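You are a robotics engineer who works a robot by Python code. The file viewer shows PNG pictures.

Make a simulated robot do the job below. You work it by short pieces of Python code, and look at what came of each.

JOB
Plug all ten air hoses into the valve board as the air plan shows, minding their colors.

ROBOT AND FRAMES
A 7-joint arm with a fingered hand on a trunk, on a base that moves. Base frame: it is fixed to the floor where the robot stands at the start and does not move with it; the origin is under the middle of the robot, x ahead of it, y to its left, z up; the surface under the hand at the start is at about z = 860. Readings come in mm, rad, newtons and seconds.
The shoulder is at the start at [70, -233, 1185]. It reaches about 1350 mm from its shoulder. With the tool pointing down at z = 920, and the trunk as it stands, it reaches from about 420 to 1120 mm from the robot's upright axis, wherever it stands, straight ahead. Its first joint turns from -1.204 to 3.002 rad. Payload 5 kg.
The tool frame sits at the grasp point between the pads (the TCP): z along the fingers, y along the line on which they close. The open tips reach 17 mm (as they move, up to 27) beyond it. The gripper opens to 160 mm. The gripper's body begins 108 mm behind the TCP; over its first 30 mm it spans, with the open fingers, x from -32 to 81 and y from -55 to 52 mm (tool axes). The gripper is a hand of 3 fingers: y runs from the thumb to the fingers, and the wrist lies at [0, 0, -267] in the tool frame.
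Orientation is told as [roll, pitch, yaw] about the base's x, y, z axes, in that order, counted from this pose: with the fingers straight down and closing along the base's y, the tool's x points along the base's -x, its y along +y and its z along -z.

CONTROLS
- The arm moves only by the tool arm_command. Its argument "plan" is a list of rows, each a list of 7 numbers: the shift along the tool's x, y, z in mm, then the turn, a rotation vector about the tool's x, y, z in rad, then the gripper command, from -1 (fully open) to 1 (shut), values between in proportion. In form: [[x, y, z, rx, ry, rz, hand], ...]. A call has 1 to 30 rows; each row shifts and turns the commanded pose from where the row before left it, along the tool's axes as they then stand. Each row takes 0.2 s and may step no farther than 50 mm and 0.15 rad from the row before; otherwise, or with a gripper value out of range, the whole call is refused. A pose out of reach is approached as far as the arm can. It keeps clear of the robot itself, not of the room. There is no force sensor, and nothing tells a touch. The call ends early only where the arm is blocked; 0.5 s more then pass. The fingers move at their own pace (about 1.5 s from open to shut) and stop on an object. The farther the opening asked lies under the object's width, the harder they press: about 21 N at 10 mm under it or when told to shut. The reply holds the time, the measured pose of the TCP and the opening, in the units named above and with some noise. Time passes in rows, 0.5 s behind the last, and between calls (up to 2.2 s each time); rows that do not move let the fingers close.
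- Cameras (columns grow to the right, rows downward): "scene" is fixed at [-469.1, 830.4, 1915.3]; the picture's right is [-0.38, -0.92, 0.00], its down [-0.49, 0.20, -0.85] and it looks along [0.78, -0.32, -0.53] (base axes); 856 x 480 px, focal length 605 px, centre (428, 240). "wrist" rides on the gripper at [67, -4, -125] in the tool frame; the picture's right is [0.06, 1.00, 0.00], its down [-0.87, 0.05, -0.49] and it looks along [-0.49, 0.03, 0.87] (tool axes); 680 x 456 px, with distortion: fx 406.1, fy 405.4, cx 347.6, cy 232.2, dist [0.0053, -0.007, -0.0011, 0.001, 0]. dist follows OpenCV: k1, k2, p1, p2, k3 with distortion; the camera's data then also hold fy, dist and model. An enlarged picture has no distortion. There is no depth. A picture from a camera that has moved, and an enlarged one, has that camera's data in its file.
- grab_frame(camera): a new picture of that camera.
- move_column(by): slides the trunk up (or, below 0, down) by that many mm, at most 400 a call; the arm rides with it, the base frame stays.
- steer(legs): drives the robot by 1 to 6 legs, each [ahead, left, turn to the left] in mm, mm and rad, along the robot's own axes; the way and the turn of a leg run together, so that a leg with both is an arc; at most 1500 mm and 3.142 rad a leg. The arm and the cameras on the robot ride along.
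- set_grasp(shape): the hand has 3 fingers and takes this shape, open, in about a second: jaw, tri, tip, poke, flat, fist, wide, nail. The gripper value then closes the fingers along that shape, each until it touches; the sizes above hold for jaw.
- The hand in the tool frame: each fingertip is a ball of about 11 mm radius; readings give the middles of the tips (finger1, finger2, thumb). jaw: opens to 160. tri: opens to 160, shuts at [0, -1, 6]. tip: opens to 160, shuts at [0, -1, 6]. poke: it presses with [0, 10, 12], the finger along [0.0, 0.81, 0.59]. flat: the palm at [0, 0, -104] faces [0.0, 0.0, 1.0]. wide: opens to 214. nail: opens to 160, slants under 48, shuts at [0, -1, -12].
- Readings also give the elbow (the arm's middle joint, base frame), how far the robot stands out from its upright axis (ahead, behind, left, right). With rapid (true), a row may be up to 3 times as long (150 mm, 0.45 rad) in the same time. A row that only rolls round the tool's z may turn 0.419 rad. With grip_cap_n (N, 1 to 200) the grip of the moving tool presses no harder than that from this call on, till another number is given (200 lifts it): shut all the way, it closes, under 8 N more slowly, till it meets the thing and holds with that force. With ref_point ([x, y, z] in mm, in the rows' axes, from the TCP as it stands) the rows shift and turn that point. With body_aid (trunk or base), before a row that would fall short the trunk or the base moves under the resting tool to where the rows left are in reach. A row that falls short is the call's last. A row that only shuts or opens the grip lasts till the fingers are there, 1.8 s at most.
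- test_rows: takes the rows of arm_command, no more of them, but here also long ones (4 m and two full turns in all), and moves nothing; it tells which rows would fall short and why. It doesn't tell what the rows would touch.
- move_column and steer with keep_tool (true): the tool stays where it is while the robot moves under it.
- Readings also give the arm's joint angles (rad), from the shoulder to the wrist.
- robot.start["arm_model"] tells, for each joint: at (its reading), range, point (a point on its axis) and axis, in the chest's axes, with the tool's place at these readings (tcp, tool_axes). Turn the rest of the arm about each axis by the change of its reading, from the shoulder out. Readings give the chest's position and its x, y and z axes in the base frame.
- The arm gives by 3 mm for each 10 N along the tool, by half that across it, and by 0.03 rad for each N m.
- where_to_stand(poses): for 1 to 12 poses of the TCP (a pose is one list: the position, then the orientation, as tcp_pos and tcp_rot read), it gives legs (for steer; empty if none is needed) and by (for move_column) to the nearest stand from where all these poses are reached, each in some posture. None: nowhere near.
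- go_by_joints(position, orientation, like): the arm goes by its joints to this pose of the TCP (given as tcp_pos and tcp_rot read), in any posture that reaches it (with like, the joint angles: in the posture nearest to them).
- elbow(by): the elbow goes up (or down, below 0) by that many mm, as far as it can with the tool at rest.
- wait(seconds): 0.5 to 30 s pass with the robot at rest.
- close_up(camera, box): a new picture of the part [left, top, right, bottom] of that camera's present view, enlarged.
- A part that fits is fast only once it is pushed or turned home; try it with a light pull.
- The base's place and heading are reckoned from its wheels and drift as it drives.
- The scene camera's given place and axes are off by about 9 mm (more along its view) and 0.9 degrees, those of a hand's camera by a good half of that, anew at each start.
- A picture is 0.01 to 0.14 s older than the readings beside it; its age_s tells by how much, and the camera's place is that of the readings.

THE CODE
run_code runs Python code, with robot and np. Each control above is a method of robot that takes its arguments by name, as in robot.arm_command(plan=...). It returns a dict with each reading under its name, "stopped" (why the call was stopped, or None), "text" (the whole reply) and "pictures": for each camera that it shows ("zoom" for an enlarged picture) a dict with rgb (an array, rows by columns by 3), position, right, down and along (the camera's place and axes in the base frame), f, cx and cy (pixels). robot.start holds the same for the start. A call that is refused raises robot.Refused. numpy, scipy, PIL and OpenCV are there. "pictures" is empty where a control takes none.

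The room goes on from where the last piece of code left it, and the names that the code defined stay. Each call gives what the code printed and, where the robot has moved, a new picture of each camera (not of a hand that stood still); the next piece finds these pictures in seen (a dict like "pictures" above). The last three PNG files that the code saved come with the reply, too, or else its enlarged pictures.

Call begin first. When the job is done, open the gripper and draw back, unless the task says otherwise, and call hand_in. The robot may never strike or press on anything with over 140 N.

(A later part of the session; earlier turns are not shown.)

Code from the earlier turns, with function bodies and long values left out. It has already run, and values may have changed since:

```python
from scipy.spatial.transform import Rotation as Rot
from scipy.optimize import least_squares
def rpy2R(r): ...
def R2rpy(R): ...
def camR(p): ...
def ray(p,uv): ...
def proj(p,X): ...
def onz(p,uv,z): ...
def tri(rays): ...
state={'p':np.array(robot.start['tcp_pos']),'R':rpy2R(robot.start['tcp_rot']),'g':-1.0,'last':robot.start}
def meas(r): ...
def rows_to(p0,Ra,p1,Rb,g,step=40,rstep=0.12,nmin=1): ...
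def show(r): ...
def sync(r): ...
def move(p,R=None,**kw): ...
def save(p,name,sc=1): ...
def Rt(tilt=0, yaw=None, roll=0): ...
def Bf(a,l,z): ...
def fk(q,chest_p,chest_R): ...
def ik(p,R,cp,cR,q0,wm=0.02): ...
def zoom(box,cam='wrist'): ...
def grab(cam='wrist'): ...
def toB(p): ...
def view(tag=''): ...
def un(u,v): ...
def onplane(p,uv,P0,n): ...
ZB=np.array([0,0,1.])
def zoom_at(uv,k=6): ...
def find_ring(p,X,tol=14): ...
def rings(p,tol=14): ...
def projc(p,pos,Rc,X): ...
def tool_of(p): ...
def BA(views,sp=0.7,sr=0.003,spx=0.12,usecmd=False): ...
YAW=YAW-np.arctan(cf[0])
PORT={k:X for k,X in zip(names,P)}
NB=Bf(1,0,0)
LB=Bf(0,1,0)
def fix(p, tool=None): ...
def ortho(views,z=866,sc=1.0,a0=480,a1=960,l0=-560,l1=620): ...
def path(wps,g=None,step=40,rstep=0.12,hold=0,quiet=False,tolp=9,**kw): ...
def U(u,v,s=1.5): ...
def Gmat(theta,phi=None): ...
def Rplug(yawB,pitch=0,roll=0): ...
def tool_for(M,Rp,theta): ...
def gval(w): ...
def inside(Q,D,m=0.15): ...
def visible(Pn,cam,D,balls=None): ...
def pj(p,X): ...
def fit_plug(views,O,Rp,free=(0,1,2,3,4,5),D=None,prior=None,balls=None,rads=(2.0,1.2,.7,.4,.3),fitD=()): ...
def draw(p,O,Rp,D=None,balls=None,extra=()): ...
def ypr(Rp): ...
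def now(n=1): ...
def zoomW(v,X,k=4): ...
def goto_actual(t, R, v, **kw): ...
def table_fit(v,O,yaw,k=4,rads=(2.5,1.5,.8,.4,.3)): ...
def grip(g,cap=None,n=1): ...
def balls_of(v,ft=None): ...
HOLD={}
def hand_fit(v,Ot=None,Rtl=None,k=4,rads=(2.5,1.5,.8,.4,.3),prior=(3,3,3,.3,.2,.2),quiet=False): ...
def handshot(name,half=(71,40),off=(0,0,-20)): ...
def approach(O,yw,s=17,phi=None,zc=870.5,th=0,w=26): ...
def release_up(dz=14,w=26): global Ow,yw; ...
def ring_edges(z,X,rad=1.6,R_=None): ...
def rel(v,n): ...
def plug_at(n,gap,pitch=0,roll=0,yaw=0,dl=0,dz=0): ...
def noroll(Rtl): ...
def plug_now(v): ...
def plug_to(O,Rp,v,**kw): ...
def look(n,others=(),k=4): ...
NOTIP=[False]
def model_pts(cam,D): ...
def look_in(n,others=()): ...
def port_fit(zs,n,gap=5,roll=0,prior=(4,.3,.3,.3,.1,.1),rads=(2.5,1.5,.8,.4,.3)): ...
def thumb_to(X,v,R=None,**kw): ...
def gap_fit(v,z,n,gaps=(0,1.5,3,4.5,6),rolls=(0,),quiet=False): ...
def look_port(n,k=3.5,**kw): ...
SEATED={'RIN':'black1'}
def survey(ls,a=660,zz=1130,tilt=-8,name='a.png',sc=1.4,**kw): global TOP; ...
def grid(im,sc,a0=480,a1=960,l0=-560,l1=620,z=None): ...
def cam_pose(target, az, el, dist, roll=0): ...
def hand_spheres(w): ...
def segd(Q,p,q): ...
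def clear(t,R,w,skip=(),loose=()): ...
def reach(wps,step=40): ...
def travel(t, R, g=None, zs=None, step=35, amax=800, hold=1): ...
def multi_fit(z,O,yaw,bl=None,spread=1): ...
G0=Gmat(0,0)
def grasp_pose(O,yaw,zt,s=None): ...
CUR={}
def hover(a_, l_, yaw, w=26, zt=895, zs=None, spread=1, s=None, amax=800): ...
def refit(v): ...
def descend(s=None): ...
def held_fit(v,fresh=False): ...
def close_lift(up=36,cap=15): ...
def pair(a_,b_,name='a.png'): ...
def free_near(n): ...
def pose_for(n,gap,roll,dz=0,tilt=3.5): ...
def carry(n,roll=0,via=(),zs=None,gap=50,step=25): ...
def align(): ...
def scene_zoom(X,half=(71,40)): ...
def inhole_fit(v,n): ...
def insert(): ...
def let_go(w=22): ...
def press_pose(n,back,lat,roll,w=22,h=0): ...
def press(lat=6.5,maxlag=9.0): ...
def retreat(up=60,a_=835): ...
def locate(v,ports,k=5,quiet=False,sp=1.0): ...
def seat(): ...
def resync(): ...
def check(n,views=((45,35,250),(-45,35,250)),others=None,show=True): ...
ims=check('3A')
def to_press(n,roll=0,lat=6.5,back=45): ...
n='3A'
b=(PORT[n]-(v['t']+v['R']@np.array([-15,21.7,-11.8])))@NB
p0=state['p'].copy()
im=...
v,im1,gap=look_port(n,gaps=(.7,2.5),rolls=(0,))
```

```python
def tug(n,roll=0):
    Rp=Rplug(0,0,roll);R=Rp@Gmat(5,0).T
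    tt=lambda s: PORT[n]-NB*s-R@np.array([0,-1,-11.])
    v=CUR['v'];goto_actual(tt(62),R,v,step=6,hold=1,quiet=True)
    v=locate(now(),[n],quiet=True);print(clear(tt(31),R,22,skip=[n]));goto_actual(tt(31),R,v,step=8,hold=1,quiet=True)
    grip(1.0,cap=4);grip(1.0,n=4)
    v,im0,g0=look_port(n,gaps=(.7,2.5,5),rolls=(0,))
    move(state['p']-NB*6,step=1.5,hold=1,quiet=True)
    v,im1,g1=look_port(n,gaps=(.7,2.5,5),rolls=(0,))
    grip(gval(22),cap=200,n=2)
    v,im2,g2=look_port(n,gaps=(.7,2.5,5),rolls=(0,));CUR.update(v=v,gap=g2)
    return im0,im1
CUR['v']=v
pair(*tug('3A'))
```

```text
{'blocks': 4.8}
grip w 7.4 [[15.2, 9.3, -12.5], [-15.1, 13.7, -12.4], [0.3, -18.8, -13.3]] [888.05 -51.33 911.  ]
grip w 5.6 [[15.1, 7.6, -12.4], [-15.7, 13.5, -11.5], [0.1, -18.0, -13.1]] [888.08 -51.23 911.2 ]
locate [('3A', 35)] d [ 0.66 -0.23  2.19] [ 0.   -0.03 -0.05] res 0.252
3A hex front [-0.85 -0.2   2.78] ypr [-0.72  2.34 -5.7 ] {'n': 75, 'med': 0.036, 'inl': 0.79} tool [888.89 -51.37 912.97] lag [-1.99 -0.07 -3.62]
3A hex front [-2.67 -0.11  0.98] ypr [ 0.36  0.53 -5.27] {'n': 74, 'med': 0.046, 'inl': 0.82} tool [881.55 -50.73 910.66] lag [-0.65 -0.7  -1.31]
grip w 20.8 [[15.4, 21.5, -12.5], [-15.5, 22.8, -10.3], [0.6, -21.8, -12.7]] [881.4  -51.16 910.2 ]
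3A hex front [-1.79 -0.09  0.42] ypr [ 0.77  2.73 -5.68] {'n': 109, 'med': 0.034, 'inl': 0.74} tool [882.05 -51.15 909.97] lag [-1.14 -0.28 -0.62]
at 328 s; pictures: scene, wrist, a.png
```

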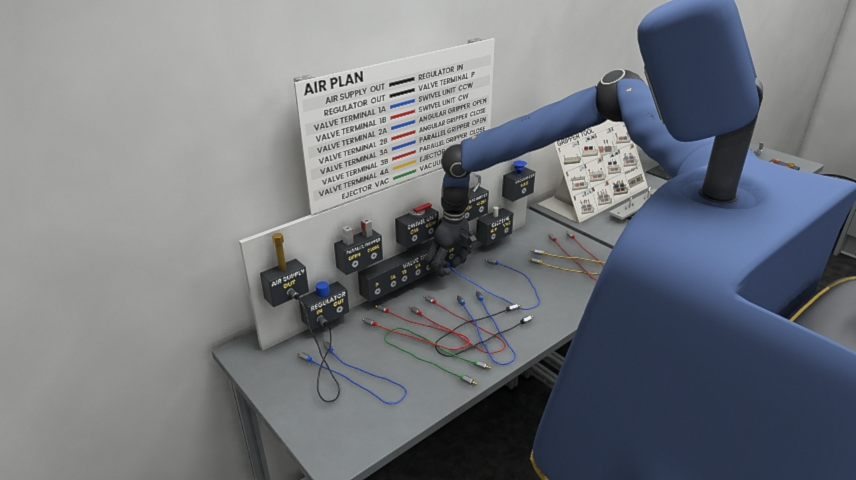

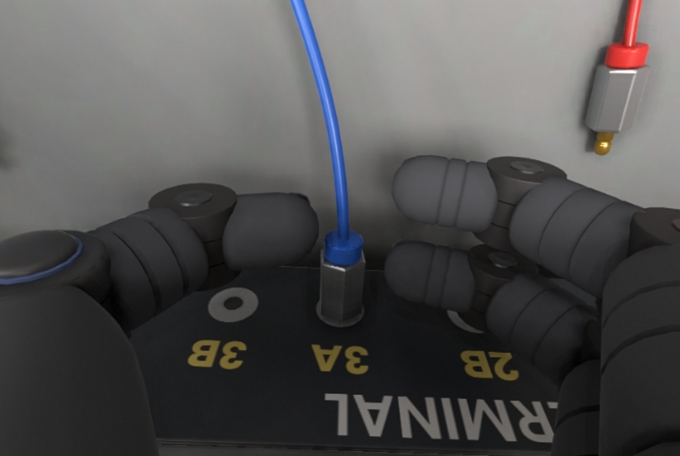

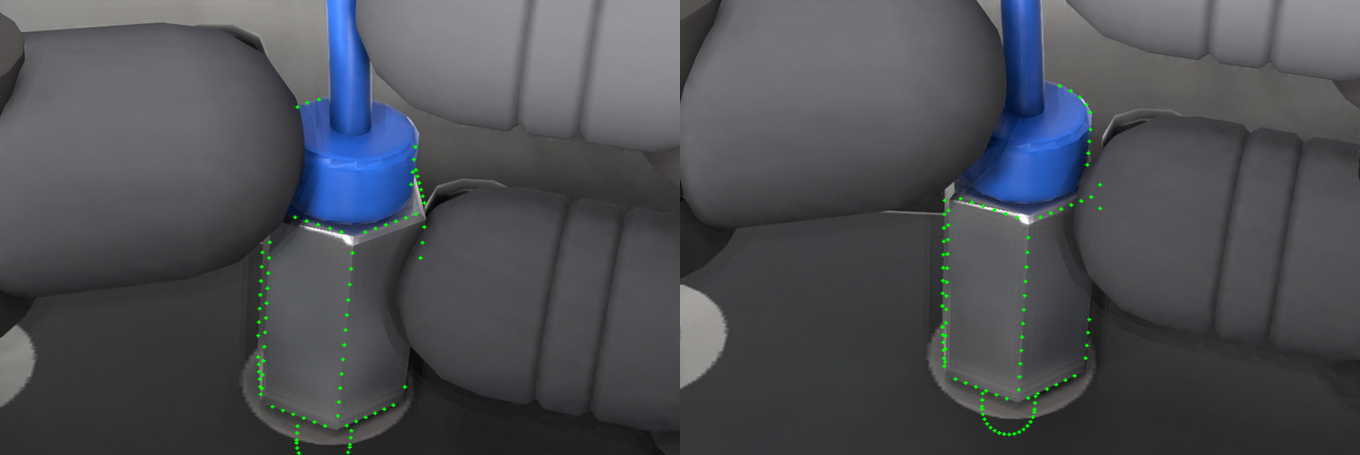

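```python
SEATED['3A']=1.8
def press(lat=6.5,maxlag=8.5):
    n,v,gap,roll=CUR['n'],CUR['v'],CUR['gap'],CUR['roll']
    back=gap+30+14
    ball=v['t']+v['R']@np.array([-15,21.7,-11.8]);b=(PORT[n]-ball)@NB
    t1,R1=press_pose(n,back,lat,roll);off=state['p']-v['t'];Rc=R1@v['R'].T@state['R']
    print('clear at home',clear(*press_pose(n,40,lat,roll),22,skip=[n]))
    path([(state['p']-NB*(back-b+1),None,12),(t1+off-NB*1,Rc,6)],hold=1,quiet=True)
    v=now();v=locate(v,[n],quiet=True);goto_actual(*press_pose(n,back-1.5,lat,roll),v,hold=1,quiet=True)
    ro=CUR.get('hexroll',0)
    v,im0,gap=look_port(n,gaps=(gap,1,7),rolls=(ro,ro+20,ro-20),quiet=True)
    lag0=toB(state['p']-v['t'])[0];ball=v['t']+v['R']@np.array([-15,21.7,-11.8]);b=(PORT[n]-ball)@NB
    print('gap %.1f ball'%gap,Rplug(0,0,roll).T@(ball-PORT[n]))
    if gap>8: CUR.update(v=v,gap=gap);print('GAP TOO LARGE');return im0
    move(state['p']+NB*(b-40.5+6.0),step=2.5,hold=1,quiet=True,tolp=15)
    for i in range(4):
        v,im,gap=look_port(n,gaps=(1.5,3,5.5),rolls=(ro,ro+20,ro-20),quiet=True);lag=toB(state['p']-v['t'])[0]-lag0
        b=(PORT[n]-(v['t']+v['R']@np.array([-15,21.7,-11.8])))@NB
        print('  gap %.1f  ball back %.1f  lag %.1f'%(gap,b,lag))
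        if (gap<2.7 and lag>3.2) or lag>maxlag: break
        move(state['p']+NB*2,hold=1,quiet=True,tolp=15)
    path([(state['p']-NB*(lag+6),None,6),(state['p']-NB*(lag+8)+Rplug(0,0,roll)[:,1]*13,None,7)],hold=1,quiet=True,tolp=15)
    v,im,gap=look_port(n,gaps=(1,2.5,5.5),rolls=(ro,ro+20,ro-20));CUR.update(v=v,gap=gap)
    if gap<2.7: SEATED[n]=round(float(gap),2)
    return im
def let_go(w=22):
    n,v=CUR['n'],CUR['v'];lag=toB(state['p']-v['t'])[0]
    CUR['hexroll']=ro=float((ypr(v['R']@HOLD['R'])[2]+30)%60-30)
    move(state['p']-NB*max(0,lag-CUR['lag0']-1.5),quiet=True)
    r=robot.arm_command(plan=[[0,0,0,0,0,0,gval(w)]]*2,grip_cap_n=200);state.update(g=gval(w),last=r)
    v,im,gap=look_port(n,gaps=(1,4.5,6,7.5),rolls=(ro,ro+20,ro-20));CUR.update(v=v,gap=gap);return im
def retreat(up=60,a_=835):
    Rp=Rplug(0,0,CUR['roll']);p=state['p']-NB*3
    p2=p+Rp[:,2]*30;b=toB(p2)
    path([(p,None,7),(p2,None,12),(Bf(min(b[0],a_),b[1],b[2]+up-30),None,25)],quiet=True)
def peek(a_,l_,zz=1060,half=(190,230),sc=1.6,name='a.png',tilt=0,cen=None,yaw=0):
    # one top view with the hand wide open
    t,R=Bf(a_,l_,zz),Rt(tilt,YAW+np.radians(yaw));b=toB(state['p'])
    wps=[(Bf(min(b[0],800),b[1],max(b[2],min(zz,1000))),None),(t,R)]
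    if not reach(wps): raise RuntimeError('reach')
    path(wps[:1],quiet=True);path(wps[1:],g=-1,hold=4,quiet=True)
    v=now();ca=a_+20 if cen is None else cen
    kw=dict(a0=ca-half[0],a1=ca+half[0],l0=l_-half[1],l1=l_+half[1]);kw={k:int(x) for k,x in kw.items()}
    save(grid(ortho([v],sc=sc,**kw),sc,**kw),name);return v
retreat()
v=peek(740,-220)
```

```text
at 334 s; pictures: scene, wrist, a.png
```

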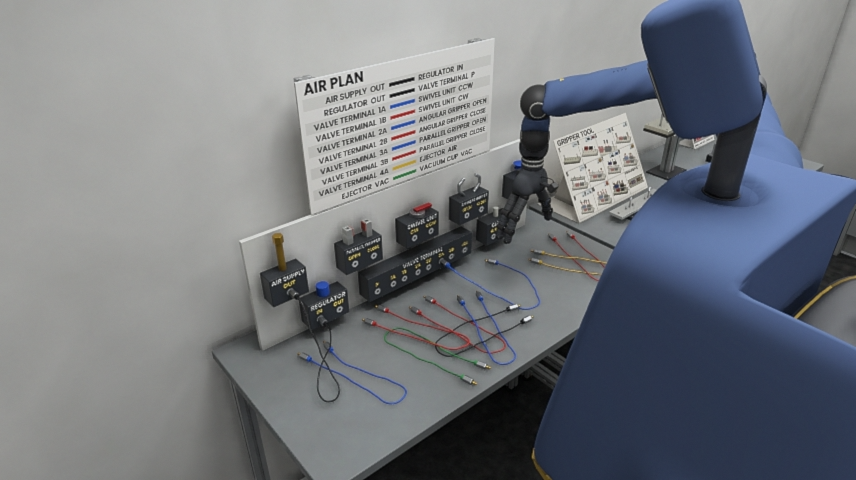

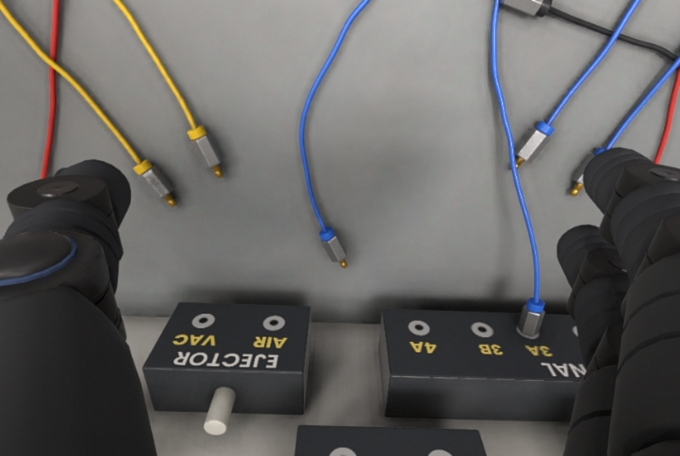

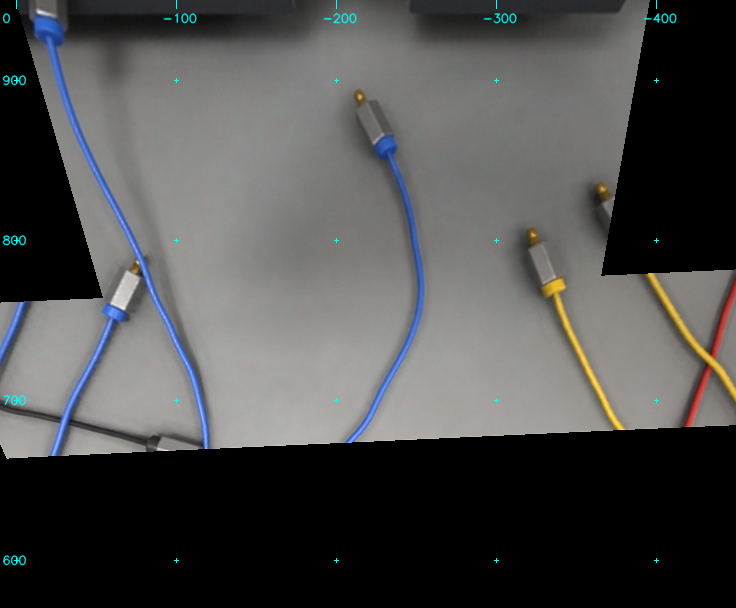

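```python
def ok_held(): return HOLD['q']['inl']>.68 and HOLD['q']['n']>48
def tool_pose(a_,l_,z_,yaw):
    R=Rplug(yaw)@G0.T;t=Bf(a_,l_,z_)-R@np.array([-27,0,0.]);return t,R
def lay(wps,step=22):
    ps=[tool_pose(*w) for w in wps]
    if not reach(ps): raise RuntimeError('reach')
    path(ps,step=step,rstep=.1,hold=2,quiet=True)
    v=now();t=v['t'].copy();t[2]=865;goto_actual(t,ps[-1][1],v,step=8,hold=1,quiet=True)
    r=robot.arm_command(plan=[[0,0,0,0,0,0,gval(24)]]*2,grip_cap_n=200);state.update(g=gval(24),last=r)
    move(state['p']+[0,0,50],step=12,quiet=True)
im0=hover(881,-219,28,zs=1000)
print(clear(*grasp_pose(CUR['O'],CUR['yaw'],858),26))
if CUR['q']['inl']>.65:
    im0=descend();im1=close_lift();pair(im0,im1)
    if ok_held(): lay([(800,-270,905,28),(680,-350,905,60),(590,-330,900,90),(570,-240,885,90)])
```

```text
clear at grasp {'blocks': 10.5}
plug [ 881.29 -219.95  867.4 ] [27.34  0.   -0.43] {'n': 133, 'med': 0.058, 'inl': 0.7}
{'blocks': 10.4}
down: O in tool [-26.31  -1.13  -8.18] tcp z 859.2 {'n': 119, 'med': 0.067, 'inl': 0.63}
held O [-27.76  -0.79  -3.57] phi 1.7 lean 1.1 {'n': 74, 'med': 0.046, 'inl': 0.93} w 1.2
[[15.8, 4.4, -11.8], [-15.2, 14.5, -11.5], [0.2, -14.4, -14.0]]
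at 353 s; pictures: scene, wrist, a.png
```

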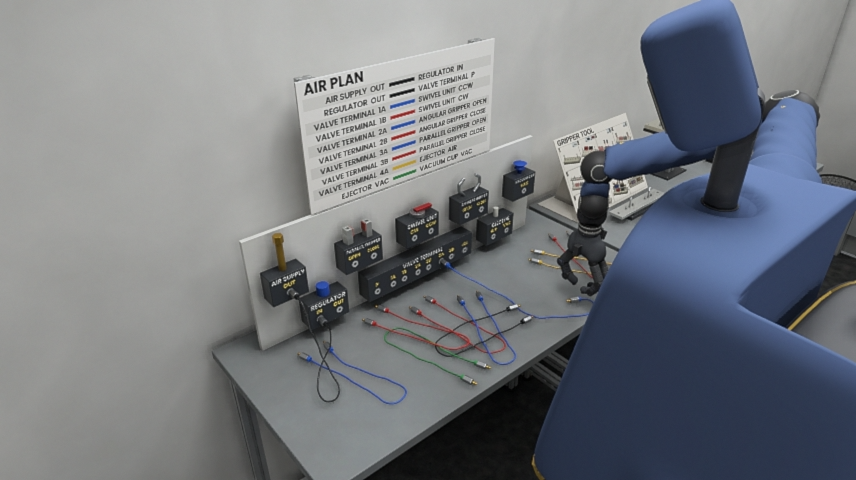

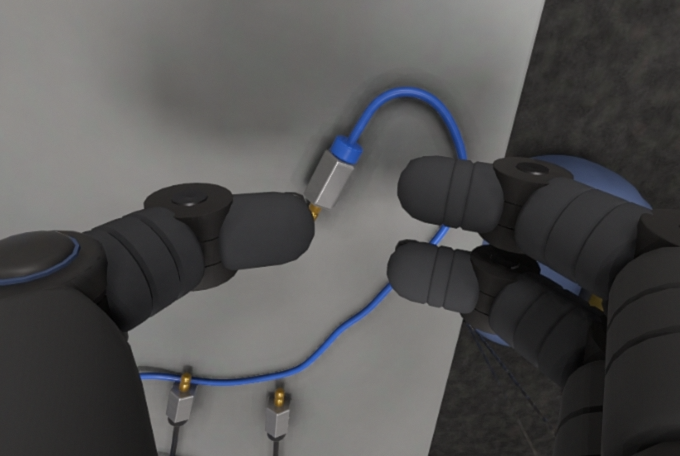

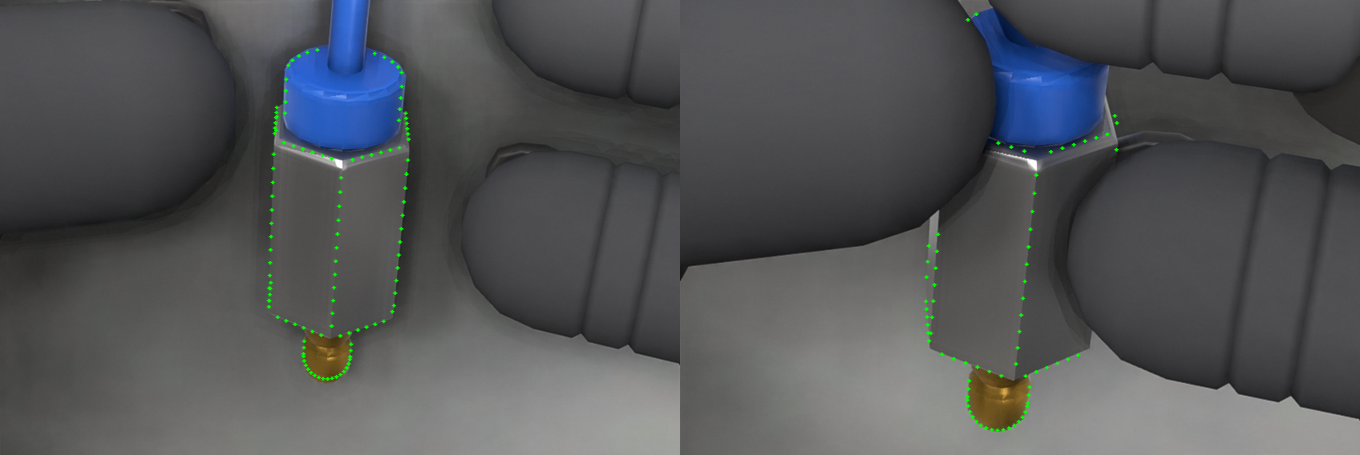

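```python
im0=hover(797,-326,20,w=22,zs=980);save(im0,'a.png')
print(clear(*grasp_pose(CUR['O'],CUR['yaw'],858),22,loose=[((822,-372,867),(804,-383,867))]))
```

```text
clear at grasp {'blocks': 93.4}
plug [ 794.68 -325.56  867.4 ] [21.81 -0.02 -1.22] {'n': 131, 'med': 0.092, 'inl': 0.74}
{'blocks': 95.4, 'loose0': -0.8}
at 357 s; pictures: scene, wrist, a.png
```

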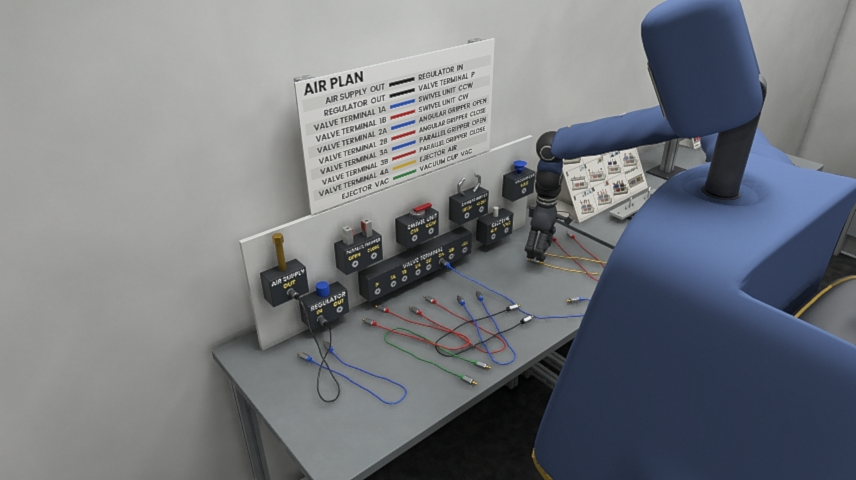

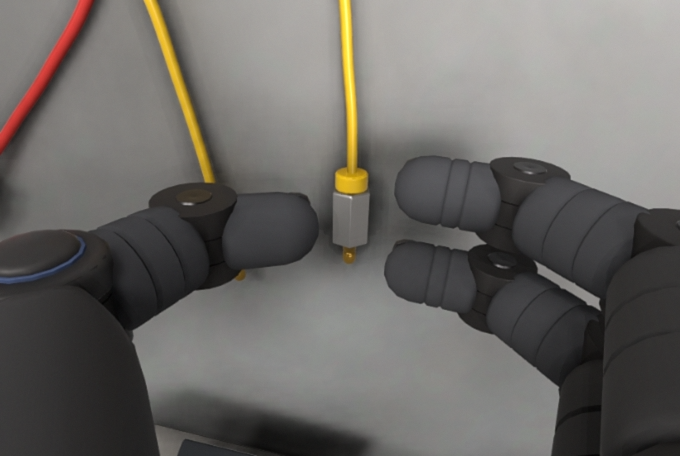

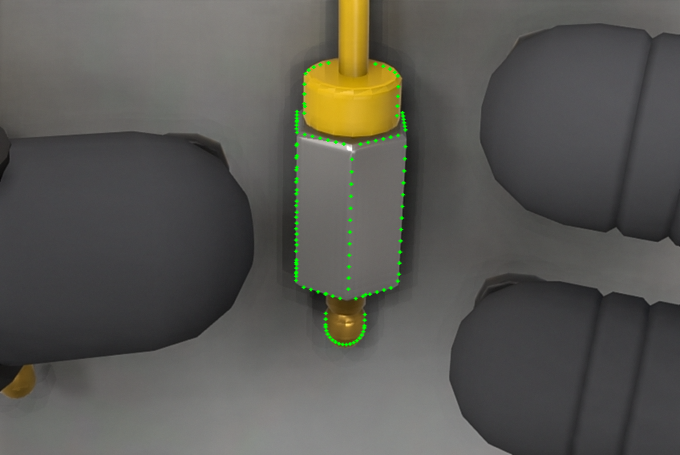

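```python
im0=descend();im1=close_lift();pair(im0,im1)
if ok_held():
    ps=[tool_pose(790,-310,1000,20),tool_pose(770,-330,1200,10)]
    if reach(ps+[tool_pose(770,-330,1480,10)]): path(ps,step=16,hold=2)
    else: print('no')
```

```text
down: O in tool [-24.8   -1.53  -8.62] tcp z 858.7 {'n': 132, 'med': 0.074, 'inl': 0.79}
held O [-26.76  -0.03  -3.42] phi 2.0 lean 0.2 {'n': 76, 'med': 0.036, 'inl': 0.82} w 0.0
[[15.2, 5.2, -10.6], [-14.9, 14.0, -11.2], [0.4, -15.3, -13.0]]
REACH would fall short: row 3 (row 3: joint 3, 5 at its end (1 is at the shoulder); short by 106.0 mm and 0.0 rad; another posture of the arm reaches the last pose; with body_aid the robot looks for a place from which the rows are in reach)
fingertips at the last pose, as now bent (base frame): [[793.0, -102.0, 1494.0], [816.0, -81.0, 1494.0], [816.0, -113.0, 1496.0]]
no
at 363 s; pictures: scene, wrist, a.png
```

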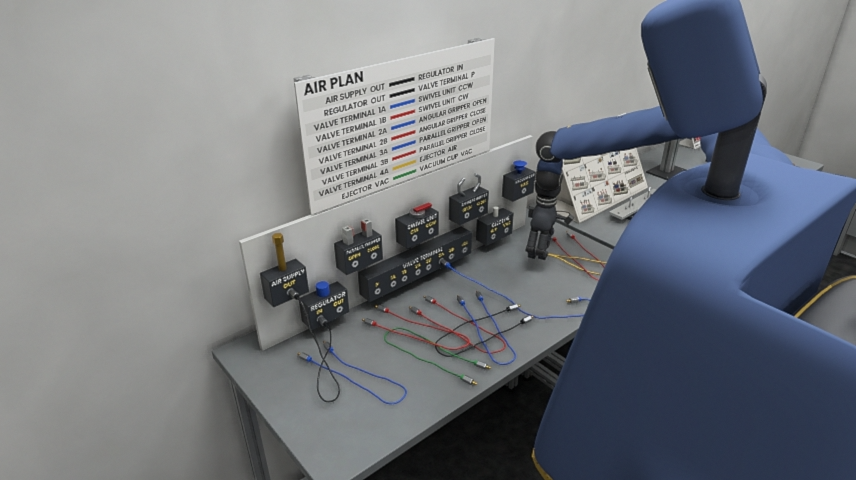

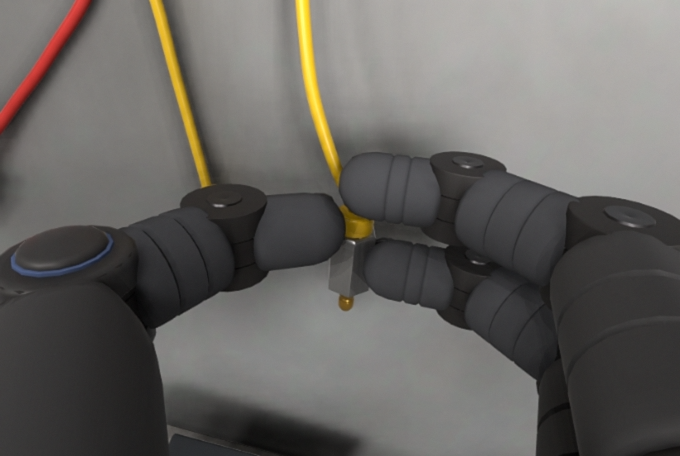

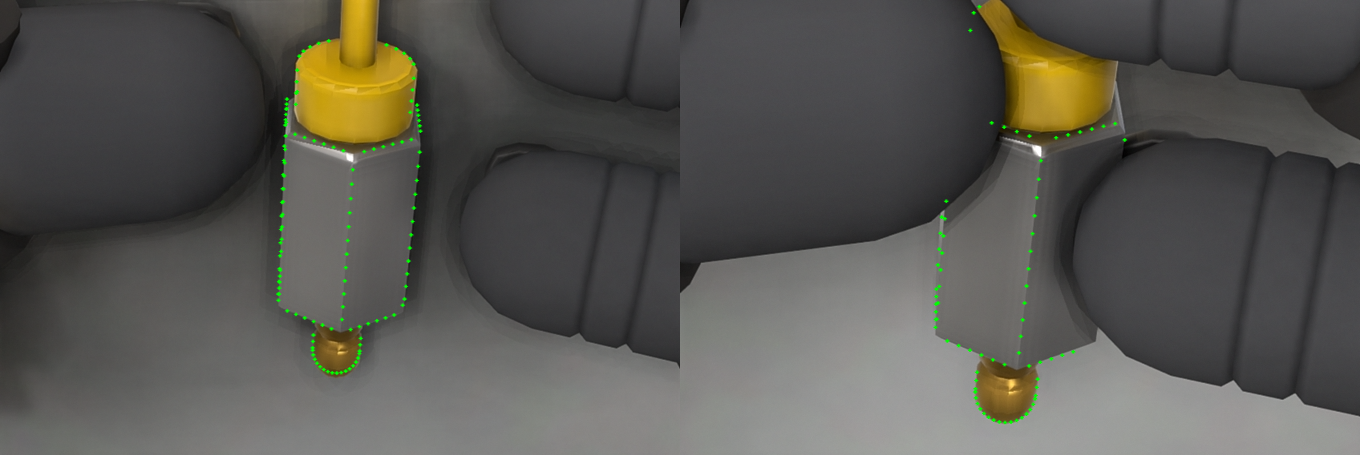

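```python
def tool_pose(a_,l_,z_,yaw,pitch=0,roll=0):
    R=Rplug(yaw,pitch,roll)@G0.T;t=Bf(a_,l_,z_)-R@np.array([-27,0,0.]);return t,R
for pit,ro in ((20,0),(40,0),(0,20),(20,20),(0,35)):
    print(pit,ro,reach([tool_pose(790,-310,1000,20),tool_pose(770,-330,1200,10,pit/2,ro/2),tool_pose(760,-340,1480,10,pit,ro)]))
```

```text
20 0 True
40 0 True
REACH would fall short: row 3 (row 3: joint 3, 5 at its end (1 is at the shoulder); short by 127.0 mm and 0.07 rad; another posture of the arm reaches the last pose; with body_aid the robot looks for a place from which the rows are in reach)
fingertips at the last pose, as now bent (base frame): [[788.0, -118.0, 1495.0], [811.0, -97.0, 1498.0], [811.0, -129.0, 1490.0]]
0 20 False
20 20 True
REACH would fall short: row 3 (row 3: joint 3, 5 at its end (1 is at the shoulder); short by 147.0 mm and 0.175 rad; another posture of the arm reaches the last pose; with body_aid the robot looks for a place from which the rows are in reach)
fingertips at the last pose, as now bent (base frame): [[790.0, -121.0, 1495.0], [813.0, -101.0, 1500.0], [811.0, -130.0, 1485.0]]
0 35 False
at 363 s; pictures: scene, wrist
```

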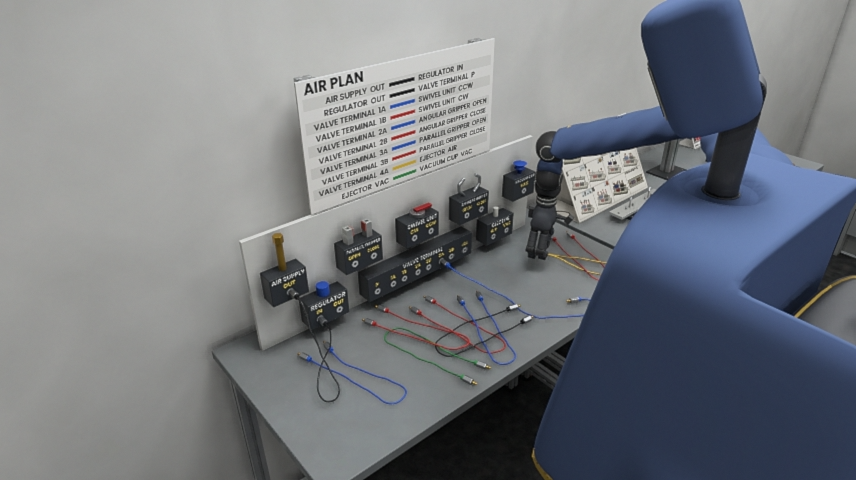

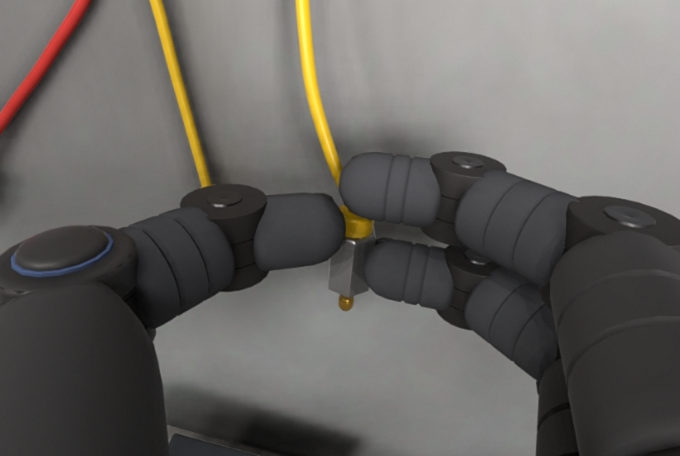

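```python
ims=[]
def sshot(X,half=(125,140)):
    S=robot.start['pictures']['scene'];uv=pj(S,X)[0];l=max(0,uv[0]-half[0]);t=max(0,uv[1]-half[1])
    return zoom([l,t,min(856,l+2*half[0]),min(480,t+2*half[1])],'scene')['rgb']
path([tool_pose(800,-310,1000,20),tool_pose(800,-330,1200,10,10)],step=16,hold=2)
pair(sshot(Bf(780,-380,960),(110,62))[:,90:770],grab()['rgb'])
path([tool_pose(800,-330,1340,10,15)],step=14,hold=2)
```

```text
t 367.4 B [ 772.87 -335.4  1198.9 ] w 0.0 err [-0.95 -0.78  3.59] [-0.  2. -4.] q [2.115, 1.162, -2.087, 1.669, -1.372, 0.147, 0.319]
t 370.1 B [ 772.61 -333.85 1336.4 ] w 0.0 err [-1.71  0.67  3.39] [-2.  8. -3.] q [2.377, 1.134, -2.169, 1.66, -1.443, 0.244, 0.311]
at 370 s; pictures: scene, wrist, a.png
```

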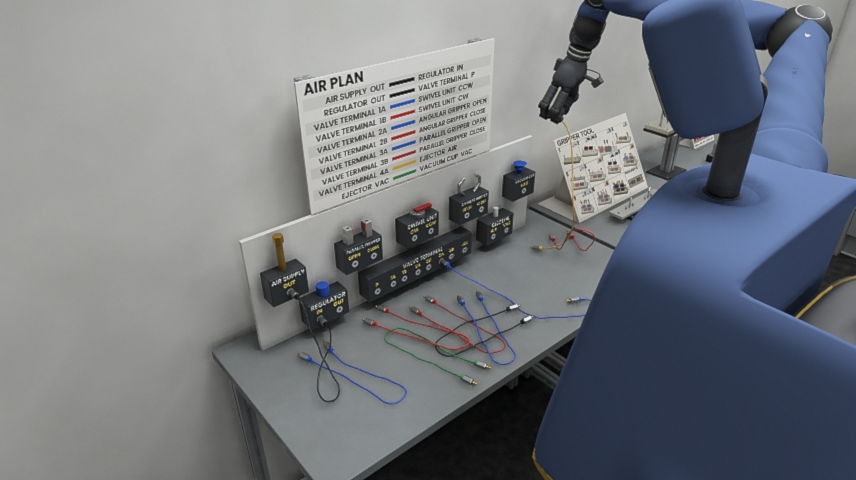

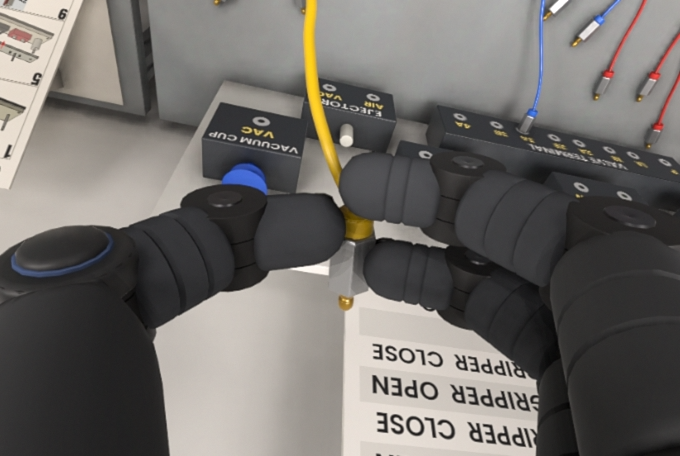

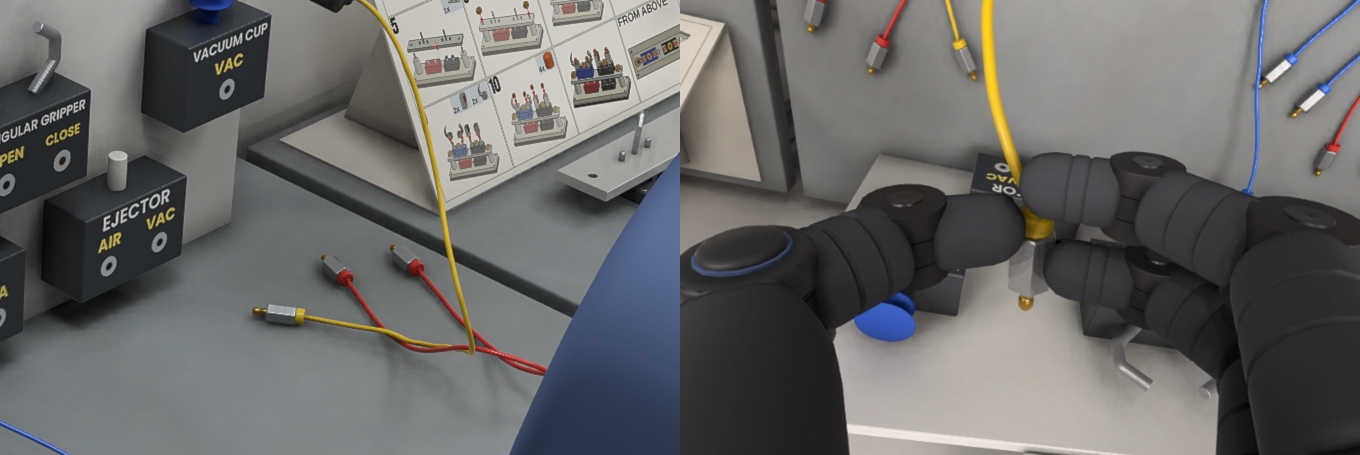

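```python
a_=sshot(Bf(780,-400,930),(90,50))
path([tool_pose(800,-340,1440,10,22)],step=10,hold=4)
b_=sshot(Bf(780,-400,930),(90,50));pair(a_[:,90:770],b_[:,90:770])
```

```text
t 373.1 B [ 774.4 -343.3 1434.8] w 0.0 err [-0.94  1.04  4.91] [-0.  1. -3.] q [2.546, 1.14, -2.211, 1.644, -1.44, 0.281, 0.288]
at 373 s; pictures: scene, wrist, a.png
```

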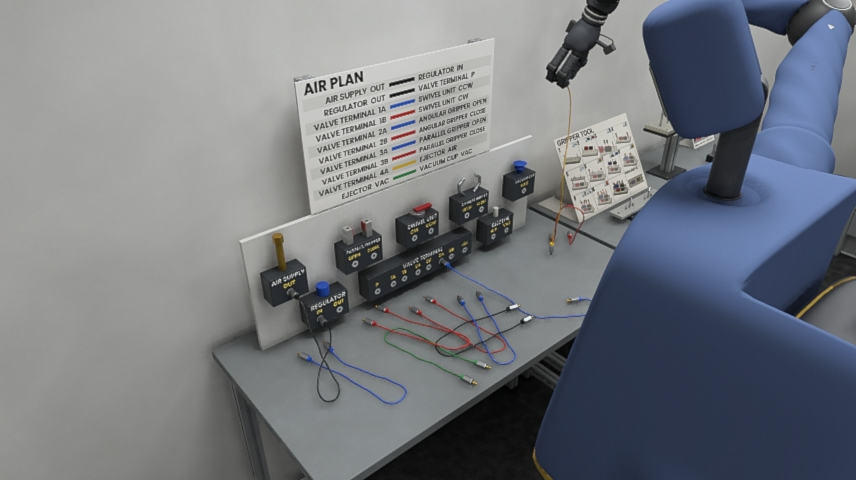

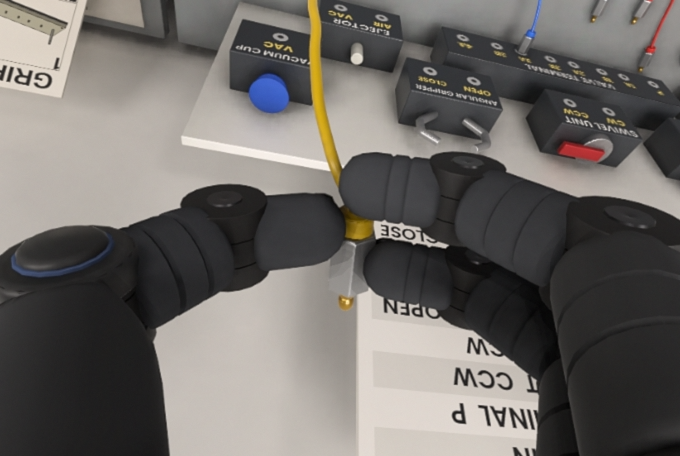

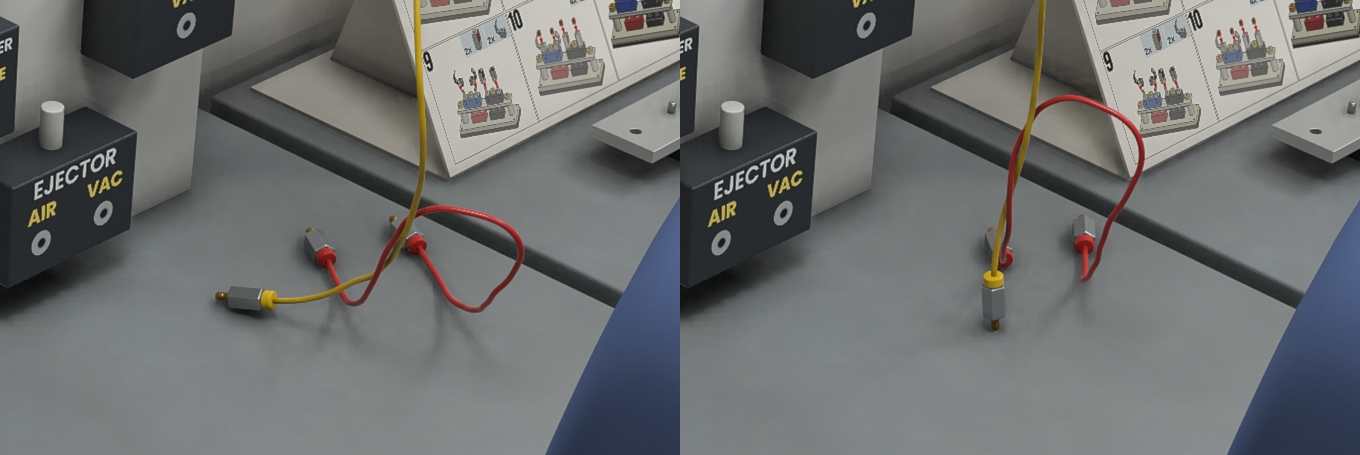

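```python
ps=[tool_pose(790,-340,1530,10,32)];ps2=[tool_pose(770,-330,1620,10,42)]
print(reach(ps+ps2))
path(ps,step=10,hold=4);a_=sshot(Bf(780,-400,980),(90,50))
path(ps2,step=10,hold=6);b_=sshot(Bf(780,-400,980),(90,50));pair(a_[:,90:770],b_[:,90:770])
```

```text
True
t 377.1 B [ 765.84 -343.59 1517.5 ] w 0.0 err [-1.61  0.39  1.81] [-1. -1. -0.] q [2.644, 1.194, -2.14, 1.681, -1.433, 0.248, 0.304]
t 381.3 B [ 750.32 -331.48 1602.9 ] w 0.0 err [0.08 2.01 0.97] [-4. -1. -6.] q [2.744, 1.232, -2.087, 1.728, -1.408, 0.22, 0.346]
at 382 s; pictures: scene, wrist, a.png
```

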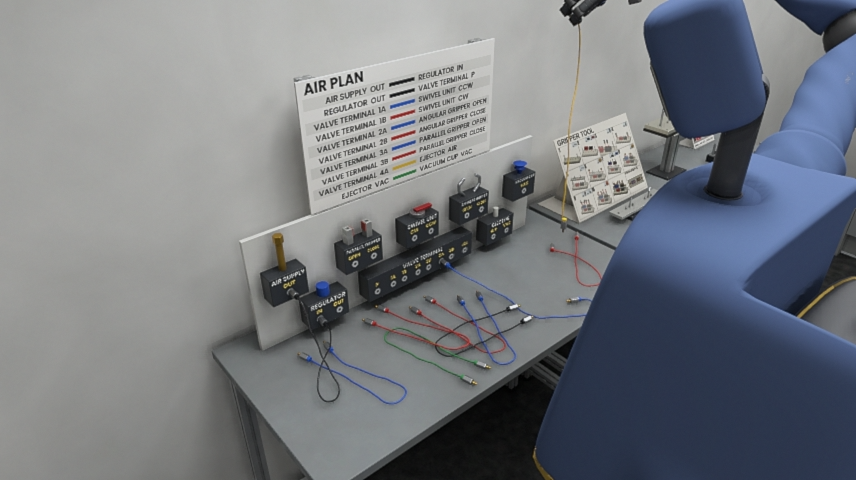

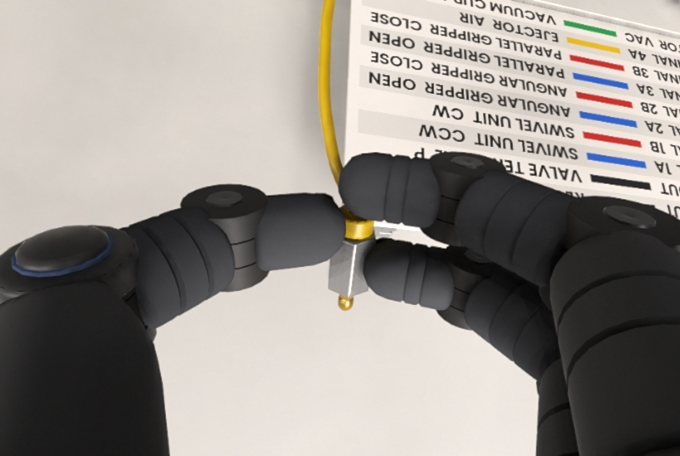

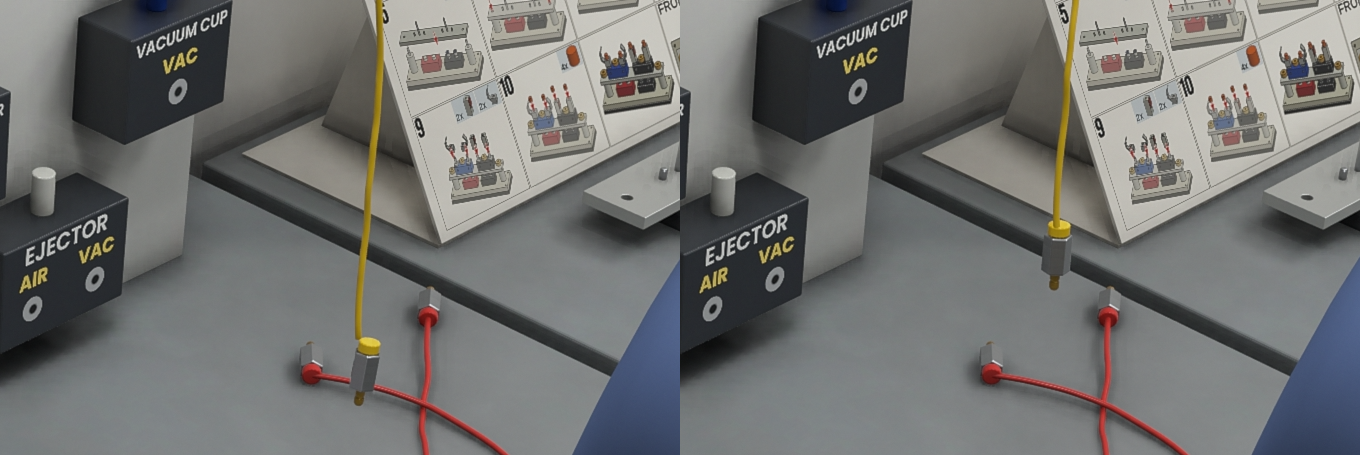

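```python
S0=robot.start['pictures']['scene']
# correct the scene camera on the known ports
obs={'SUP':(291,290.5),'P':(377,291),'4A':(465,250),'CW':(421,238),'VAC':(524,191)}
zs_=[]
def scene_ring(n):
    z=scene_zoom(PORT[n]);c=find_ring(z,PORT[n],tol=9)
    return None if c is None else np.array([(c[0]-z['cx'])/z['f'],(c[1]-z['cy'])/z['f']])
ob={n:scene_ring(n) for n in ('ROUT','PO','P','CW','2A','4A','AC','EVAC','VAC')};ob={k:x for k,x in ob.items() if x is not None}
def f(x):
    Rc=camR(S0)@Rot.from_rotvec(x[3:]).as_matrix();c=(np.array([PORT[k] for k in ob])-S0['position']-x[:3])@Rc
    return np.r_[((c[:,:2]/c[:,2:]-np.array(list(ob.values())))*605/.1).ravel(),x[:3]/10,x[3:]/.016]
s=least_squares(f,np.zeros(6));print(list(ob),s.x,np.abs(s.fun[:-6]).max())
SC=dict(S0);Rc=camR(S0)@Rot.from_rotvec(s.x[3:]).as_matrix();SC.update(position=S0['position']+s.x[:3],right=Rc[:,0],down=Rc[:,1],along=Rc[:,2])
for uv,z_ in (((564,232),1040),((553,245),867),((577,237),867),((599,275),862),((588,287),862),((574,300),867)): print(uv,toB(onz(SC,uv,z_)))
```

```text
['ROUT', 'PO', 'P', 'CW', '2A', '4A', 'AC', 'EVAC', 'VAC'] [-18.14   6.81   0.54   0.01   0.     0.01] 0.3892800807648998
(564, 232) [ 667.27 -294.75 1040.  ]
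(553, 245) [ 812.01 -446.24  867.  ]
(577, 237) [ 793.   -546.47  867.  ]
(599, 275) [ 613.28 -424.81  862.  ]
(588, 287) [ 596.36 -348.75  862.  ]
(574, 300) [ 579.15 -260.83  867.  ]
at 386 s; pictures: 822_zoom.png, 823_zoom.png, 824_zoom.png
```

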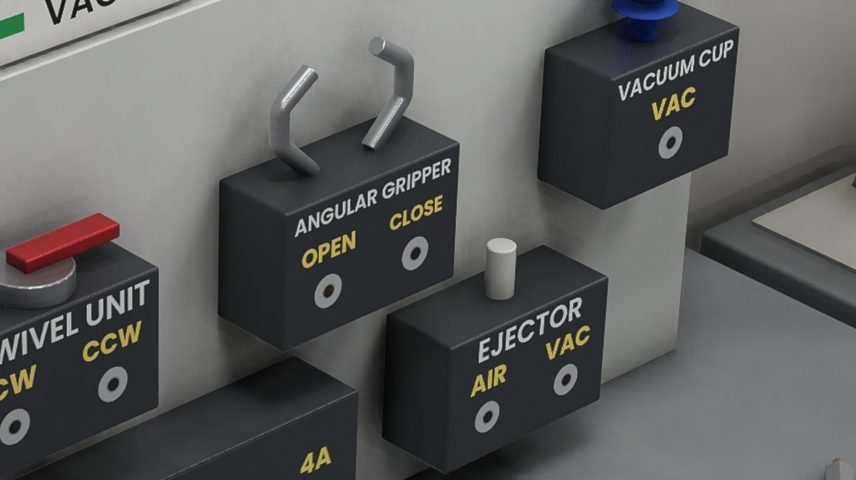

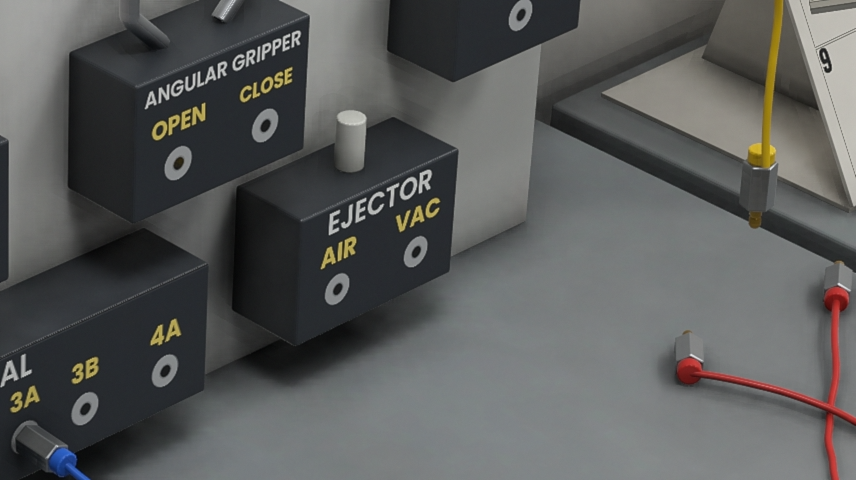

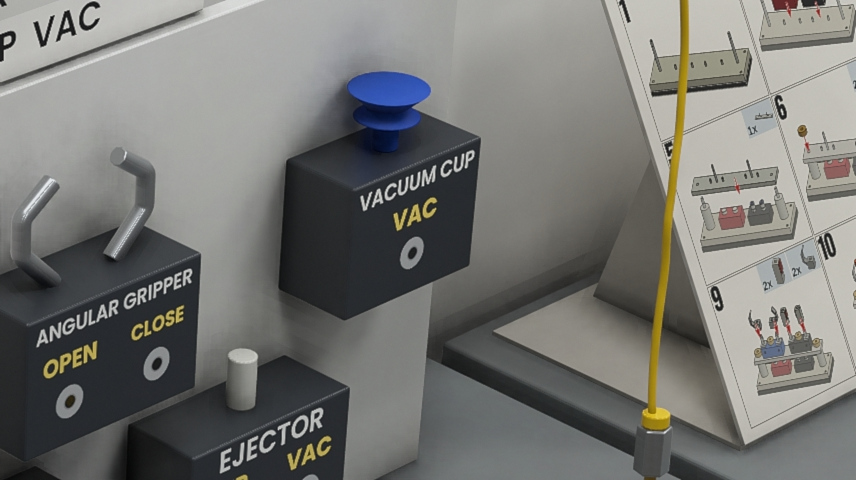

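```python
ps=[tool_pose(850,-200,1520,5,32),tool_pose(865,-195,1448,5,22)]
ps2=[tool_pose(815,-190,1395,5,20),tool_pose(730,-185,1290,5,14),tool_pose(690,-215,1200,5,8),tool_pose(690,-275,1110,0,3),tool_pose(760,-285,1000,0,0)]
print(reach(ps+ps2))
path(ps[:1],step=10,hold=6,quiet=True);path(ps[1:],step=8,hold=3,quiet=True)
path(ps2,step=14,hold=2)
v=now();im0=held_fit(v,True);pair(im0,sshot(Bf(760,-230,880),(90,50))[:,90:770])
```

```text
True
t 406.1 B [ 734.72 -283.34 1001.7 ] w 0.0 err [1.72 1.66 1.7 ] [-3.  0. -5.] q [1.902, 1.054, -2.231, 1.693, -1.187, 0.106, 0.618]
held O [-26.37  -0.23  -3.87] phi 2.4 lean 0.6 {'n': 71, 'med': 0.031, 'inl': 0.89} w 0.0
at 406 s; pictures: scene, wrist, a.png
```

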